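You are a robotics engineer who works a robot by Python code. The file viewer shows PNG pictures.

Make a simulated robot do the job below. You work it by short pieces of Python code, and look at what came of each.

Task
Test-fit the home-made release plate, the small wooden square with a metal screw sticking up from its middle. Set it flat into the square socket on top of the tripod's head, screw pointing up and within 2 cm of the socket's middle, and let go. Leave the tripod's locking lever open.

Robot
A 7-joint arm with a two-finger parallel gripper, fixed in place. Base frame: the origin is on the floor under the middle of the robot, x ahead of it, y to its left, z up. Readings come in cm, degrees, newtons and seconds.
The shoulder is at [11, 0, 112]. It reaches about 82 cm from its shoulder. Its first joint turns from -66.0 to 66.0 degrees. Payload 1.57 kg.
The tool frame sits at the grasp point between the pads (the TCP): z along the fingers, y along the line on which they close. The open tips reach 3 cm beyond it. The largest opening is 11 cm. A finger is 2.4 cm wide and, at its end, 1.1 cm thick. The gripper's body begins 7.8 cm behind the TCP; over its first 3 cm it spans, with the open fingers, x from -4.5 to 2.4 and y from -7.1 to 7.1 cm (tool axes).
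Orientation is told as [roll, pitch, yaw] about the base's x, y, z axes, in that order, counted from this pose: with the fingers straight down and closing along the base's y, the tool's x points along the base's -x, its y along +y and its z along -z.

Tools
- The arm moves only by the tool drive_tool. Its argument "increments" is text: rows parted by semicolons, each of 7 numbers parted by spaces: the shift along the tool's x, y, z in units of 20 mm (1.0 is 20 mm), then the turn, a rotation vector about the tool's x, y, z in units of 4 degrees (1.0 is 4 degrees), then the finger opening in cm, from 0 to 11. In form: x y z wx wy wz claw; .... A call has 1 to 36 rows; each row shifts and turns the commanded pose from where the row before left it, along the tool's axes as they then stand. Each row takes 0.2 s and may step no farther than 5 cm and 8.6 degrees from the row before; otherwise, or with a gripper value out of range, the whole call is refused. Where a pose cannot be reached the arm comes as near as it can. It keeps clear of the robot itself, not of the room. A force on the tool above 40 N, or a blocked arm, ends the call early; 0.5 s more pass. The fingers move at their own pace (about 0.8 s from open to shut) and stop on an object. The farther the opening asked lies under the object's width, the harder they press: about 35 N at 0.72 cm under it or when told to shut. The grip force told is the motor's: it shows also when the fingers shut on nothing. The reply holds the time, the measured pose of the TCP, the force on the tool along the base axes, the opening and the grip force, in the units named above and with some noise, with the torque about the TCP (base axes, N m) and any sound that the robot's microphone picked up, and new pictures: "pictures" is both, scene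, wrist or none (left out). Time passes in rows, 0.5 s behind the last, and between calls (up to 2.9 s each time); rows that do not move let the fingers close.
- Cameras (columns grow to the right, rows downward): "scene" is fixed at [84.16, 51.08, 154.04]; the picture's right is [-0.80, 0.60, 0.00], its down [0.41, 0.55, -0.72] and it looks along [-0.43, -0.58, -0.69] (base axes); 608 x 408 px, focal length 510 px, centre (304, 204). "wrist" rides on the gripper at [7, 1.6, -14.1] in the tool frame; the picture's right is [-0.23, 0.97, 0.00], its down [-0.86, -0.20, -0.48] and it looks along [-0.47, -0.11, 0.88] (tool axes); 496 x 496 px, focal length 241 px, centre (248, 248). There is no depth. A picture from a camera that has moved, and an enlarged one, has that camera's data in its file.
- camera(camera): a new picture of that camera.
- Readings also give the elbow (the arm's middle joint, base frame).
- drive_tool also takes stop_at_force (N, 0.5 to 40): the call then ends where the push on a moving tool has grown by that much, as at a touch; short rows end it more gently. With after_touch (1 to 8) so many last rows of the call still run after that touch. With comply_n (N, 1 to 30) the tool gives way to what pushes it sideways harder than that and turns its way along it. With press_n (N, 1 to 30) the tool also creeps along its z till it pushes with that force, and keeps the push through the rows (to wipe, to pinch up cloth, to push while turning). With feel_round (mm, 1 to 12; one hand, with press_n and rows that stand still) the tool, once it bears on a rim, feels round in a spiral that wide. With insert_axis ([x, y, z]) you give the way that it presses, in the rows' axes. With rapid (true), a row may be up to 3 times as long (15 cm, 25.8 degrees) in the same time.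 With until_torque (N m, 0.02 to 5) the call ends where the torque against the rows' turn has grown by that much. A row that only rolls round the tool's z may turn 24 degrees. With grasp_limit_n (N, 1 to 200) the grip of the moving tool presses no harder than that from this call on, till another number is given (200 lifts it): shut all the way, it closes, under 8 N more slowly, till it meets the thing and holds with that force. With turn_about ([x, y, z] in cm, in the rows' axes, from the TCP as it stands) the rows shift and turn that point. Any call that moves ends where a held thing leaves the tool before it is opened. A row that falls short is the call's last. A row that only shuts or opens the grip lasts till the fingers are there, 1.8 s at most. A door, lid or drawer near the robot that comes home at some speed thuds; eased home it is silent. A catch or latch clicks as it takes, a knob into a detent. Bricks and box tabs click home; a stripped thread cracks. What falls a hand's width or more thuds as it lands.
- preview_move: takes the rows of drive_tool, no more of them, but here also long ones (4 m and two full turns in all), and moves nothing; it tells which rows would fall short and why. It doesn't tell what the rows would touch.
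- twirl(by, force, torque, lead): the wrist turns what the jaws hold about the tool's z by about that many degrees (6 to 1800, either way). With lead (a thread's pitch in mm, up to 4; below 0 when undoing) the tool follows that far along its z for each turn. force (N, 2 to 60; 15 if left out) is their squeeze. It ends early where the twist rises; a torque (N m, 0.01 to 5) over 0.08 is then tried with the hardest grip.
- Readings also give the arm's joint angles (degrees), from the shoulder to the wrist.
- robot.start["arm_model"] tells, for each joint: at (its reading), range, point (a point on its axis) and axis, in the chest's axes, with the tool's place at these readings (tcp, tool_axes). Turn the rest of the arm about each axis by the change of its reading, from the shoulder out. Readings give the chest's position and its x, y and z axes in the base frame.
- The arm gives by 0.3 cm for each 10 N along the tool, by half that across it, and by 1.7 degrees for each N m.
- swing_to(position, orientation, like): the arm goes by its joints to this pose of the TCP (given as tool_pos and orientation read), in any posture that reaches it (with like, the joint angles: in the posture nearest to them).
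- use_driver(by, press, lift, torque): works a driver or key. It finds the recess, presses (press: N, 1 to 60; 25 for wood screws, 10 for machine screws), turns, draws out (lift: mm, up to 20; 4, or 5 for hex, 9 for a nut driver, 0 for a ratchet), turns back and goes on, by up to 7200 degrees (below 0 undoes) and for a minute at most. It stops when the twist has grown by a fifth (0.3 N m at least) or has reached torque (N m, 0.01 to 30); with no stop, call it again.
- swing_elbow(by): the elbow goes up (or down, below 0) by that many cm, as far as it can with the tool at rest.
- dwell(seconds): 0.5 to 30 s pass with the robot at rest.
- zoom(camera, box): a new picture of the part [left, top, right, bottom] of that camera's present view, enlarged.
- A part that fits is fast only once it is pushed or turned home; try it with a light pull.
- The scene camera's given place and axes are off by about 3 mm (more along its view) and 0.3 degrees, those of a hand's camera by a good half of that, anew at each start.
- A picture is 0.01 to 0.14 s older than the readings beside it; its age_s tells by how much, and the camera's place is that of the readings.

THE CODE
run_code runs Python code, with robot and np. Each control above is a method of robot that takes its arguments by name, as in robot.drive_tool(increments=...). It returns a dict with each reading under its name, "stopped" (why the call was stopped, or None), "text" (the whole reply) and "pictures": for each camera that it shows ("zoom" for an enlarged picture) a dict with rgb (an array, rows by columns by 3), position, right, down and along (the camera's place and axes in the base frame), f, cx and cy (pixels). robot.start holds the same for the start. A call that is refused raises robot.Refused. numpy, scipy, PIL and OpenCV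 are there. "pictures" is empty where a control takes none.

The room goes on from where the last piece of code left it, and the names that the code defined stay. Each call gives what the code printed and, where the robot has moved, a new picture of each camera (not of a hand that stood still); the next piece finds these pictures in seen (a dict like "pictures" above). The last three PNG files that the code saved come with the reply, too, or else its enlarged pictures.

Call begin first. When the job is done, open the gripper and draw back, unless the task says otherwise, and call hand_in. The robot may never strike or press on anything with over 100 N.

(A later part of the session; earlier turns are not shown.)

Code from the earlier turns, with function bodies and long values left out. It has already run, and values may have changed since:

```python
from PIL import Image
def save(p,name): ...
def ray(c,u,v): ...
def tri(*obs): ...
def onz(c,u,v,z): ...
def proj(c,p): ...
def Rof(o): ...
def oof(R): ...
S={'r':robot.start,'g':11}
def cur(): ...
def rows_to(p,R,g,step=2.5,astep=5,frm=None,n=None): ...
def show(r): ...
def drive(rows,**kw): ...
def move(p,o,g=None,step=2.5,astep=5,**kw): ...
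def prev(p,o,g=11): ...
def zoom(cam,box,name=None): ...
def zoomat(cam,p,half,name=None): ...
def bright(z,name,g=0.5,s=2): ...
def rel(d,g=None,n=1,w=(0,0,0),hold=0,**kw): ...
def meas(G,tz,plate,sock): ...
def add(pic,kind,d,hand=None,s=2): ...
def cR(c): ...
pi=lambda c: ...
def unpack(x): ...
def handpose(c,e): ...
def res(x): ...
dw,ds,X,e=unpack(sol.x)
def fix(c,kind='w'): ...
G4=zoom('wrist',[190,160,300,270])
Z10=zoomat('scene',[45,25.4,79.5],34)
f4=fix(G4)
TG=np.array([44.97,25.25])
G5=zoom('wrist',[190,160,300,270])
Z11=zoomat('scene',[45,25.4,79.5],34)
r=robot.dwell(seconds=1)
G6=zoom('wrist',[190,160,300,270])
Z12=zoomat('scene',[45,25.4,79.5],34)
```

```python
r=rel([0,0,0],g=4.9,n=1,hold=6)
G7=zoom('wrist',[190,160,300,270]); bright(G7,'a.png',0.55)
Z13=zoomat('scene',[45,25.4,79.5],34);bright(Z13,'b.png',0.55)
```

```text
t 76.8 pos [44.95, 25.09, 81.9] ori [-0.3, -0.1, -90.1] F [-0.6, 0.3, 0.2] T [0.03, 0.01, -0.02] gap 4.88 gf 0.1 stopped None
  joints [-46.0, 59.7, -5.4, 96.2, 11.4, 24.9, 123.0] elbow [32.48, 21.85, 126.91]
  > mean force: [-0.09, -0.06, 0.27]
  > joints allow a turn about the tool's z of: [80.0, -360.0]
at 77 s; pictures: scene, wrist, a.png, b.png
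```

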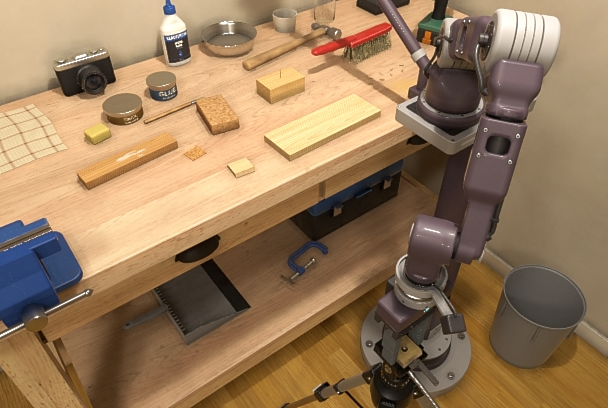

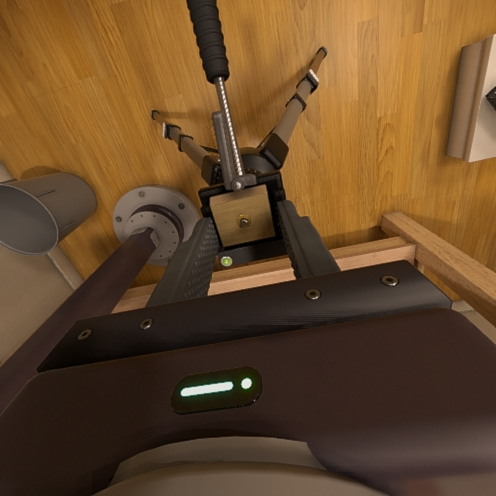

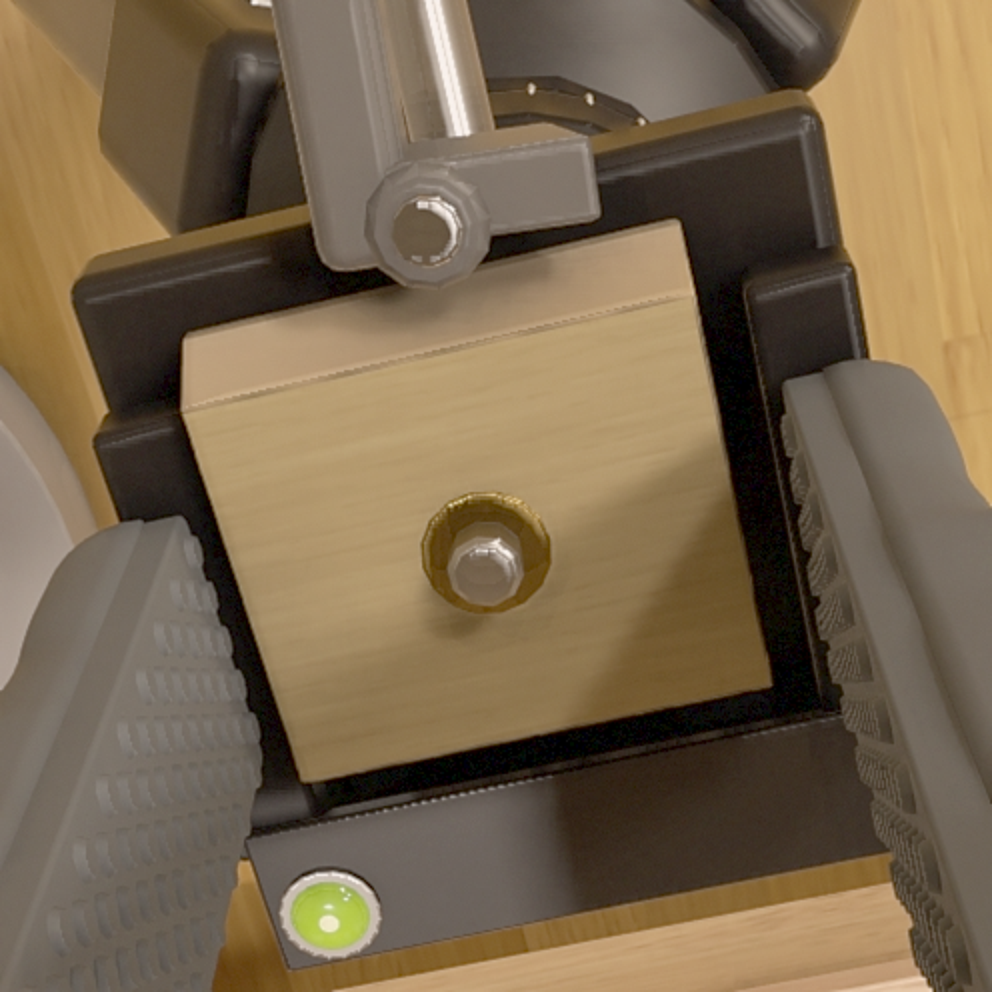

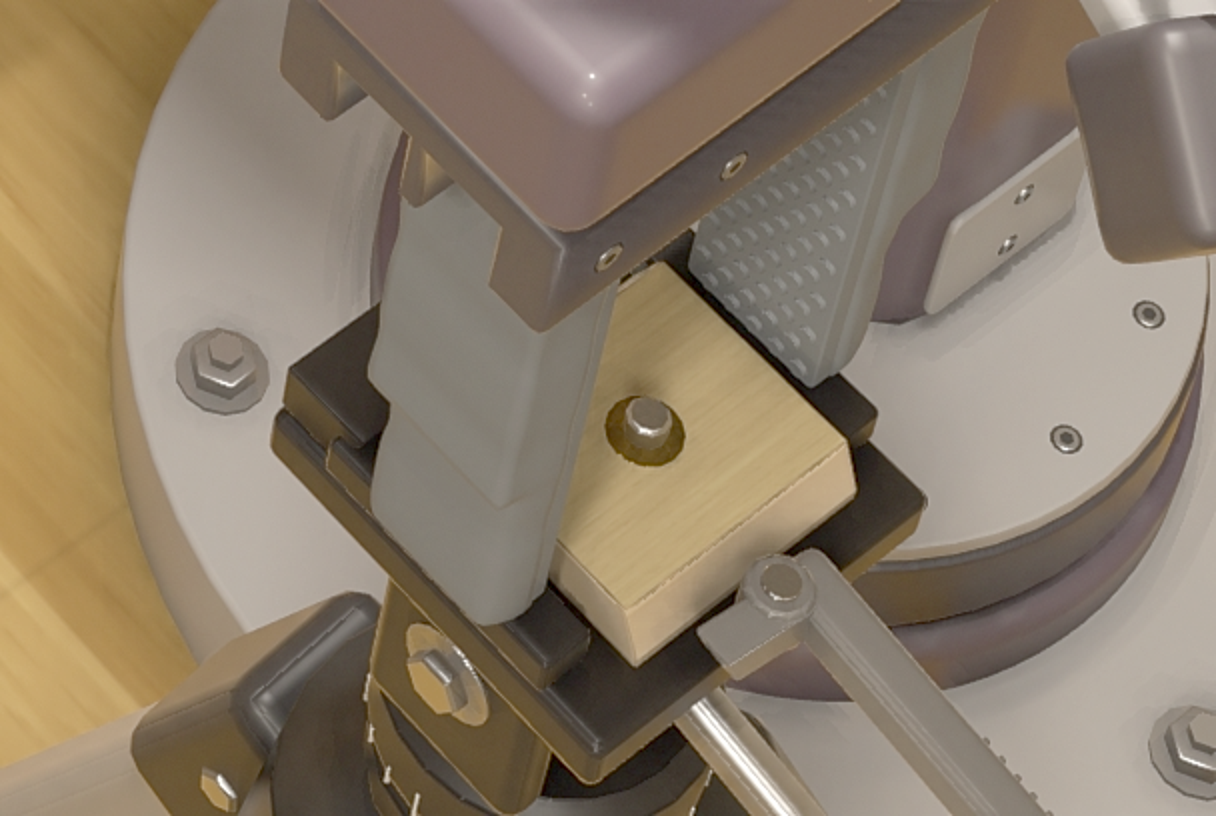

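```python
r=rel([0,0,1.5],n=6,g=4.9)
r=rel([0,0,3.5],n=4,g=11)
move([45,32,86.5],[0,-22,-90],step=1.5,astep=4)
V1=zoomat('wrist',[45,25,78.5],45);bright(V1,'a.png',0.55)
V2=zoomat('scene',[45,25.4,79.5],34);bright(V2,'b.png',0.55)
move([48,25,92],[0,0,-70],step=2,astep=5)
move([50,24,88],[0,0,0],step=2,astep=6)
V3=zoomat('wrist',[45,25,78.5],55);bright(V3,'c.png',0.55)
```

```text
t 78.5 pos [44.99, 25.04, 83.42] ori [-0.3, -0.1, -90.1] F [-0.4, -0.9, -0.3] T [-0.04, -0.02, -0.01] gap 4.88 gf 0.1 stopped None
  joints [-46.3, 57.4, -5.9, 96.9, 11.4, 26.6, 122.9] elbow [31.85, 21.39, 127.84]
  > joints allow a turn about the tool's z of: [80.0, -360.0]
t 79.7 pos [44.91, 25.09, 87.03] ori [-0.2, -0.1, -90.1] F [0.6, -0.6, -0.6] T [0.05, 0.0, 0.03] gap 10.95 gf 0.1 stopped None
  joints [-47.0, 52.5, -7.0, 97.6, 11.1, 30.8, 123.2] elbow [30.21, 20.6, 130.39]
  > joints allow a turn about the tool's z of: [80.0, -360.0]
t 81.3 pos [44.93, 31.95, 86.46] ori [0.0, -22.1, -89.9] F [0.1, 0.0, 0.1] T [0.0, -0.02, 0.02] gap 10.95 gf 0.1 stopped None
  joints [-59.1, 69.7, -9.1, 61.3, -4.3, 67.5, 146.8] elbow [27.88, 27.7, 120.96]
  > joints allow a turn about the tool's z of: [30.0, -360.0]
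t 83.0 pos [47.81, 24.73, 91.95] ori [0.5, 0.0, -70.0] F [-0.6, -0.7, -0.6] T [0.03, -0.02, -0.01] gap 10.95 gf 0.1 stopped None
  joints [-40.2, 47.3, -0.1, 93.6, -0.1, 38.7, 110.2] elbow [31.04, 17.41, 132.66]
  > joints allow a turn about the tool's z of: [100.0, -340.0]
t 85.7 pos [50.18, 24.35, 87.98] ori [-0.2, 0.5, 0.0] F [-0.7, 0.3, 0.0] T [0.02, 0.01, -0.01] gap 10.95 gf 0.2 stopped None
  joints [-26.2, 54.4, 18.2, 92.1, -24.1, 37.9, 56.6] elbow [36.66, 13.52, 129.69]
  > joints allow a turn about the tool's z of: [170.0, -260.0]
at 86 s; pictures: scene, wrist, a.png, b.png, c.png
```

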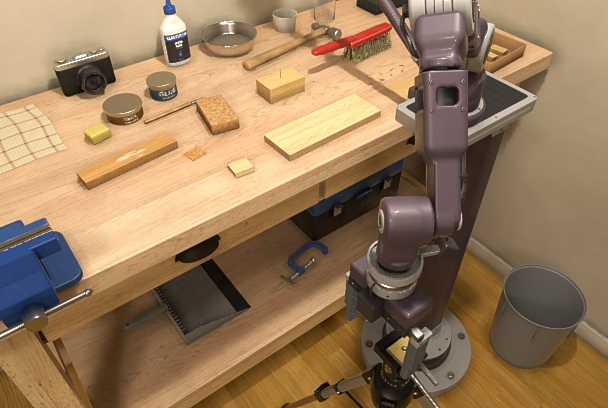

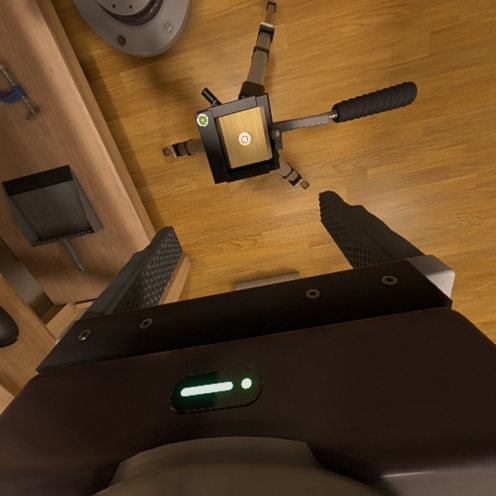

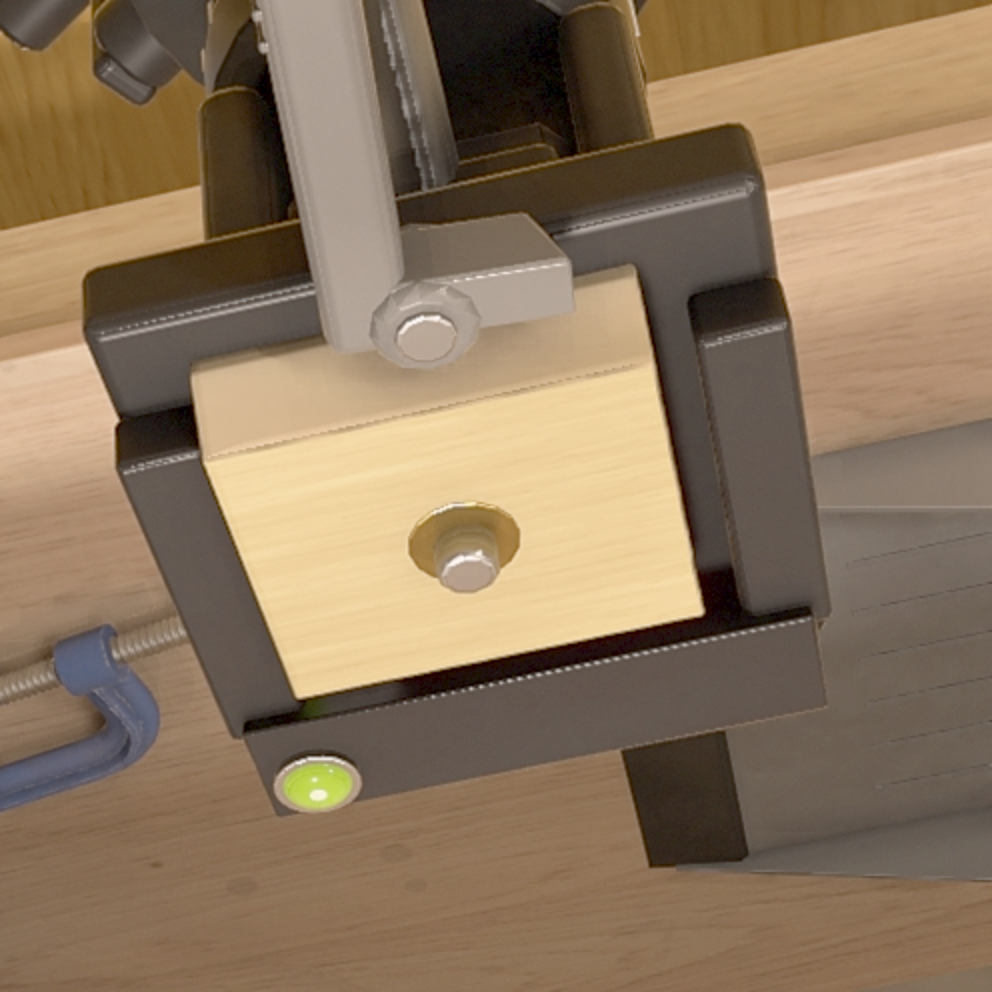

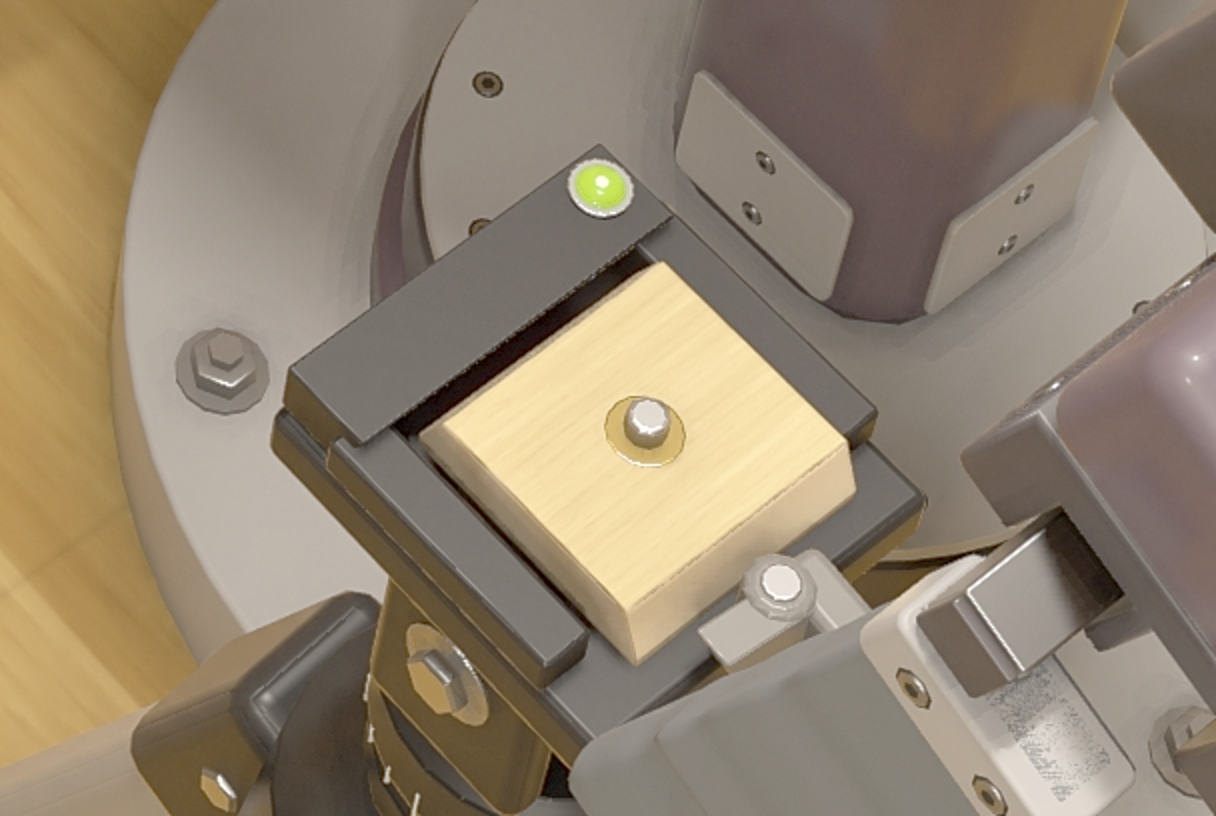

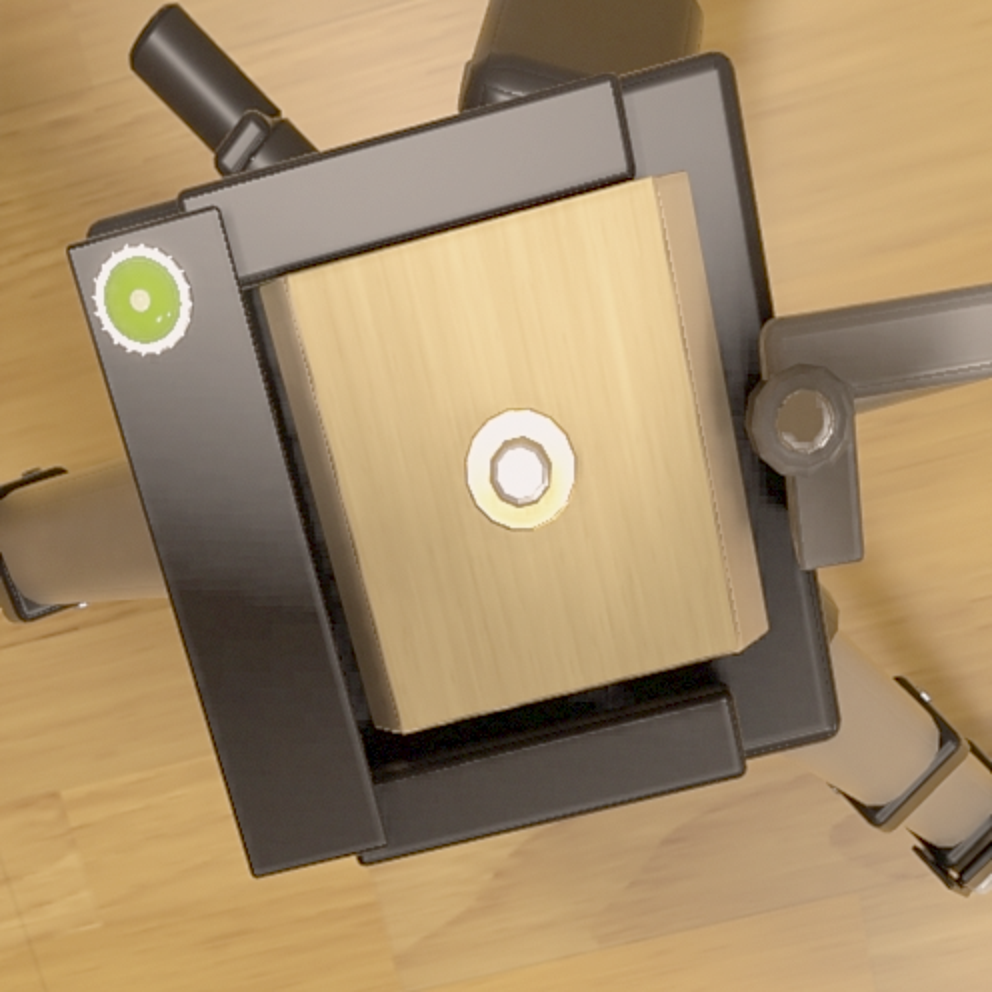

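```python
v={'t1':((205,459),(654,178),(849,443)),'t2':((656,363),(742,652),(630,609)),'t3':((704,614),(402,733),(441,426)),'t4':((298,698),(288,275),(663,262)),'b1':((191,364),(686,172),(857,490)),'b2':((634,265),(767,631),(637,665)),'screw':((468,570),(521,472),(648,414)),
'floor1':((100,338),(722,64),(918,500)),'floor2':((750,186),(832,728),None),'r1in':((199,455),(632,174),None),'r2in':((703,343),(731,697),(586,632)),'C':((812,616),(385,846),(360,444)),'pivot':((425,336),(804,420),(781,580))}
for k,(a,b,c) in v.items():
    o=[(fix(V1),a[0]/2,a[1]/2),(fix(V3),b[0]/2,b[1]/2)]
    print(k,tri(*o))
move([44,16,106],[0,0,0],step=2,astep=6)
r=robot.dwell(seconds=3);S['r']=r;show(r)
F1=zoom('scene',[350,310,460,408],'a.png')
F2=zoomat('wrist',[45,27,78.5],50,'b.png')
a=robot.start['pictures']['scene']['rgb'];b=robot.camera(camera='scene')['pictures']['scene']['rgb']
d=np.abs(a.astype(float)-b).clip(0,85)*3
Image.fromarray(d.astype(np.uint8)).resize((1216,816)).save('c.png')
```

```text
t1 (array([42.66, 27.11, 79.19]), [0.035, 0.035])
t2 (array([46.83, 27.14, 79.24]), [0.03, 0.03])
t3 (array([46.83, 23.65, 79.2 ]), [0.029, 0.029])
t4 (array([42.67, 23.67, 79.22]), [0.043, 0.043])
b1 (array([42.65, 27.45, 78.28]), [0.036, 0.036])
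b2 (array([46.82, 27.47, 78.28]), [0.02, 0.02])
screw (array([44.73, 25.39, 79.6 ]), [0.034, 0.034])
floor1 (array([41.91, 27.94, 78.22]), [0.062, 0.062])
floor2 (array([47.95, 27.97, 78.15]), [0.028, 0.028])
r1in (array([42.57, 26.93, 78.94]), [0.029, 0.029])
r2in (array([47.28, 26.97, 78.93]), [0.031, 0.031])
C (array([47.89, 23.18, 79.1 ]), [0.021, 0.021])
pivot (array([44.91, 28.09, 79.3 ]), [0.032, 0.032])
t 88.4 pos [43.94, 15.79, 105.99] ori [0.1, -0.2, -0.2] F [0.5, 0.5, -0.4] T [0.04, 0.03, -0.04] gap 10.95 gf 0.1 stopped None
  joints [-12.6, 22.5, 26.8, 107.2, -12.3, 53.0, 45.2] elbow [25.48, 4.58, 142.21]
  > joints allow a turn about the tool's z of: [160.0, -270.0]
t 91.4 pos [43.95, 15.82, 105.95] ori [0.1, -0.1, -0.2] F [-0.6, -0.3, -0.6] T [0.0, 0.04, 0.01] gap 10.95 gf 0.1 stopped None
  joints [-12.7, 22.6, 26.8, 107.1, -12.3, 53.1, 45.3] elbow [25.26, 4.47, 142.1]
  > mean force: [-0.03, -0.05, -0.01]
at 91 s; pictures: scene, wrist, a.png, b.png, c.png
```

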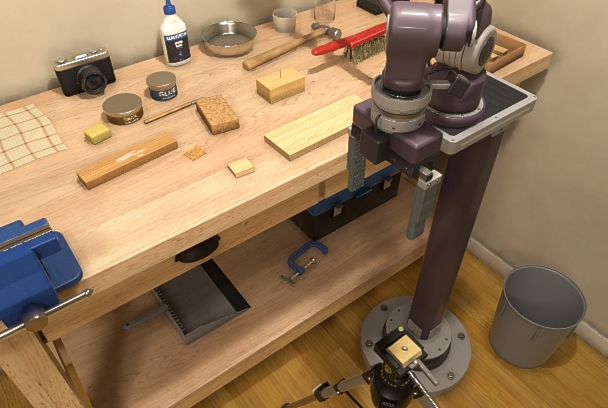

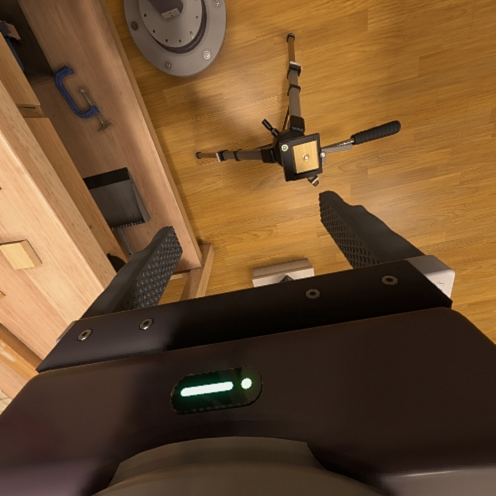

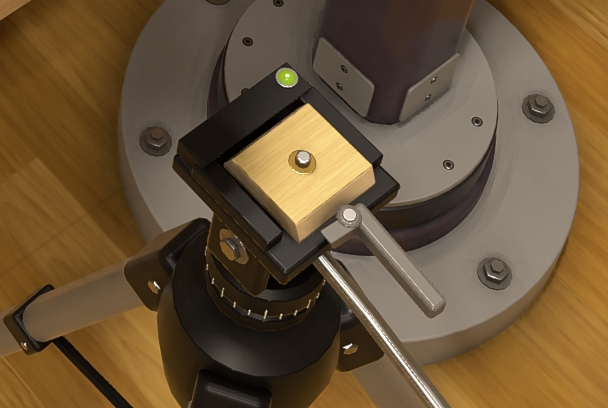

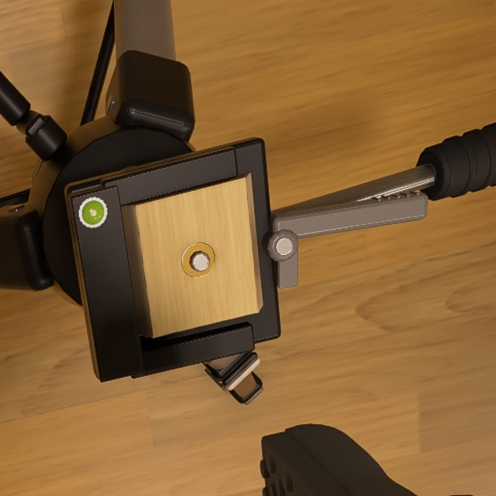

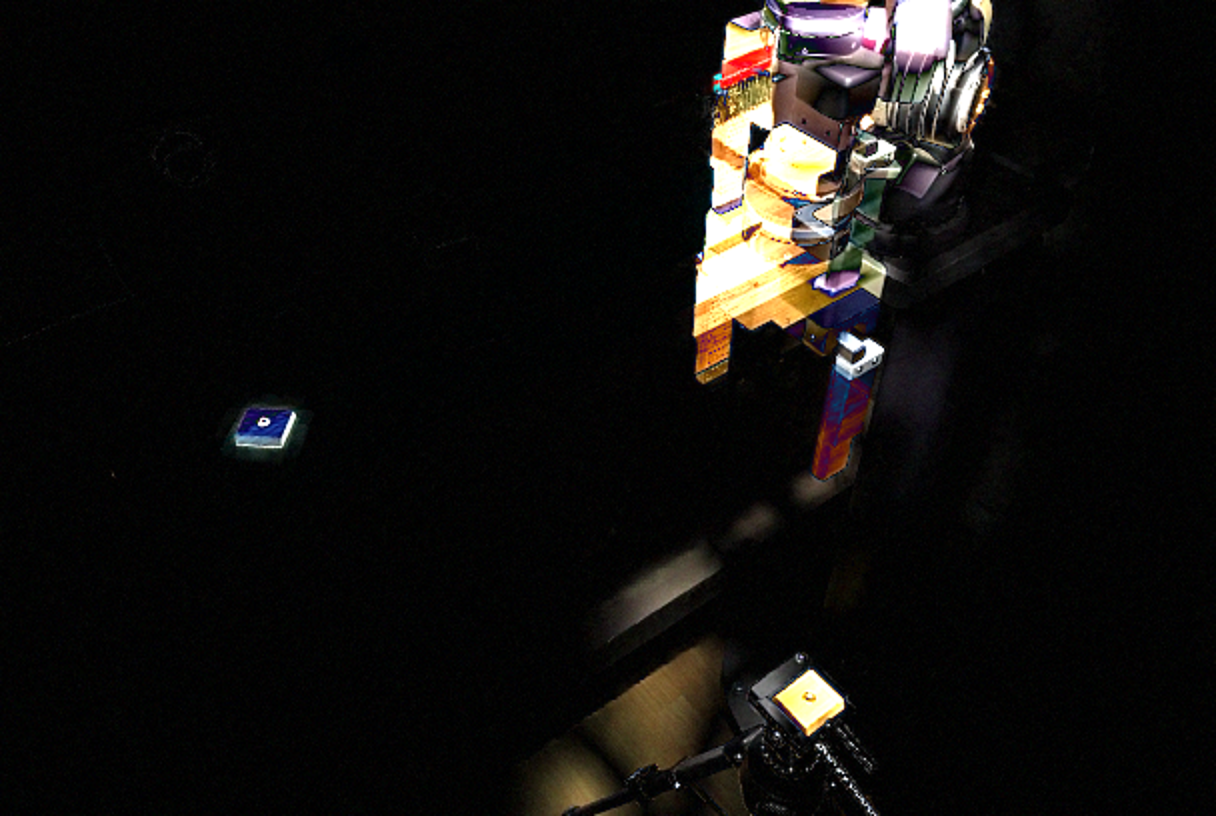

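Request:
hand_in()

```text
Handed in.
```

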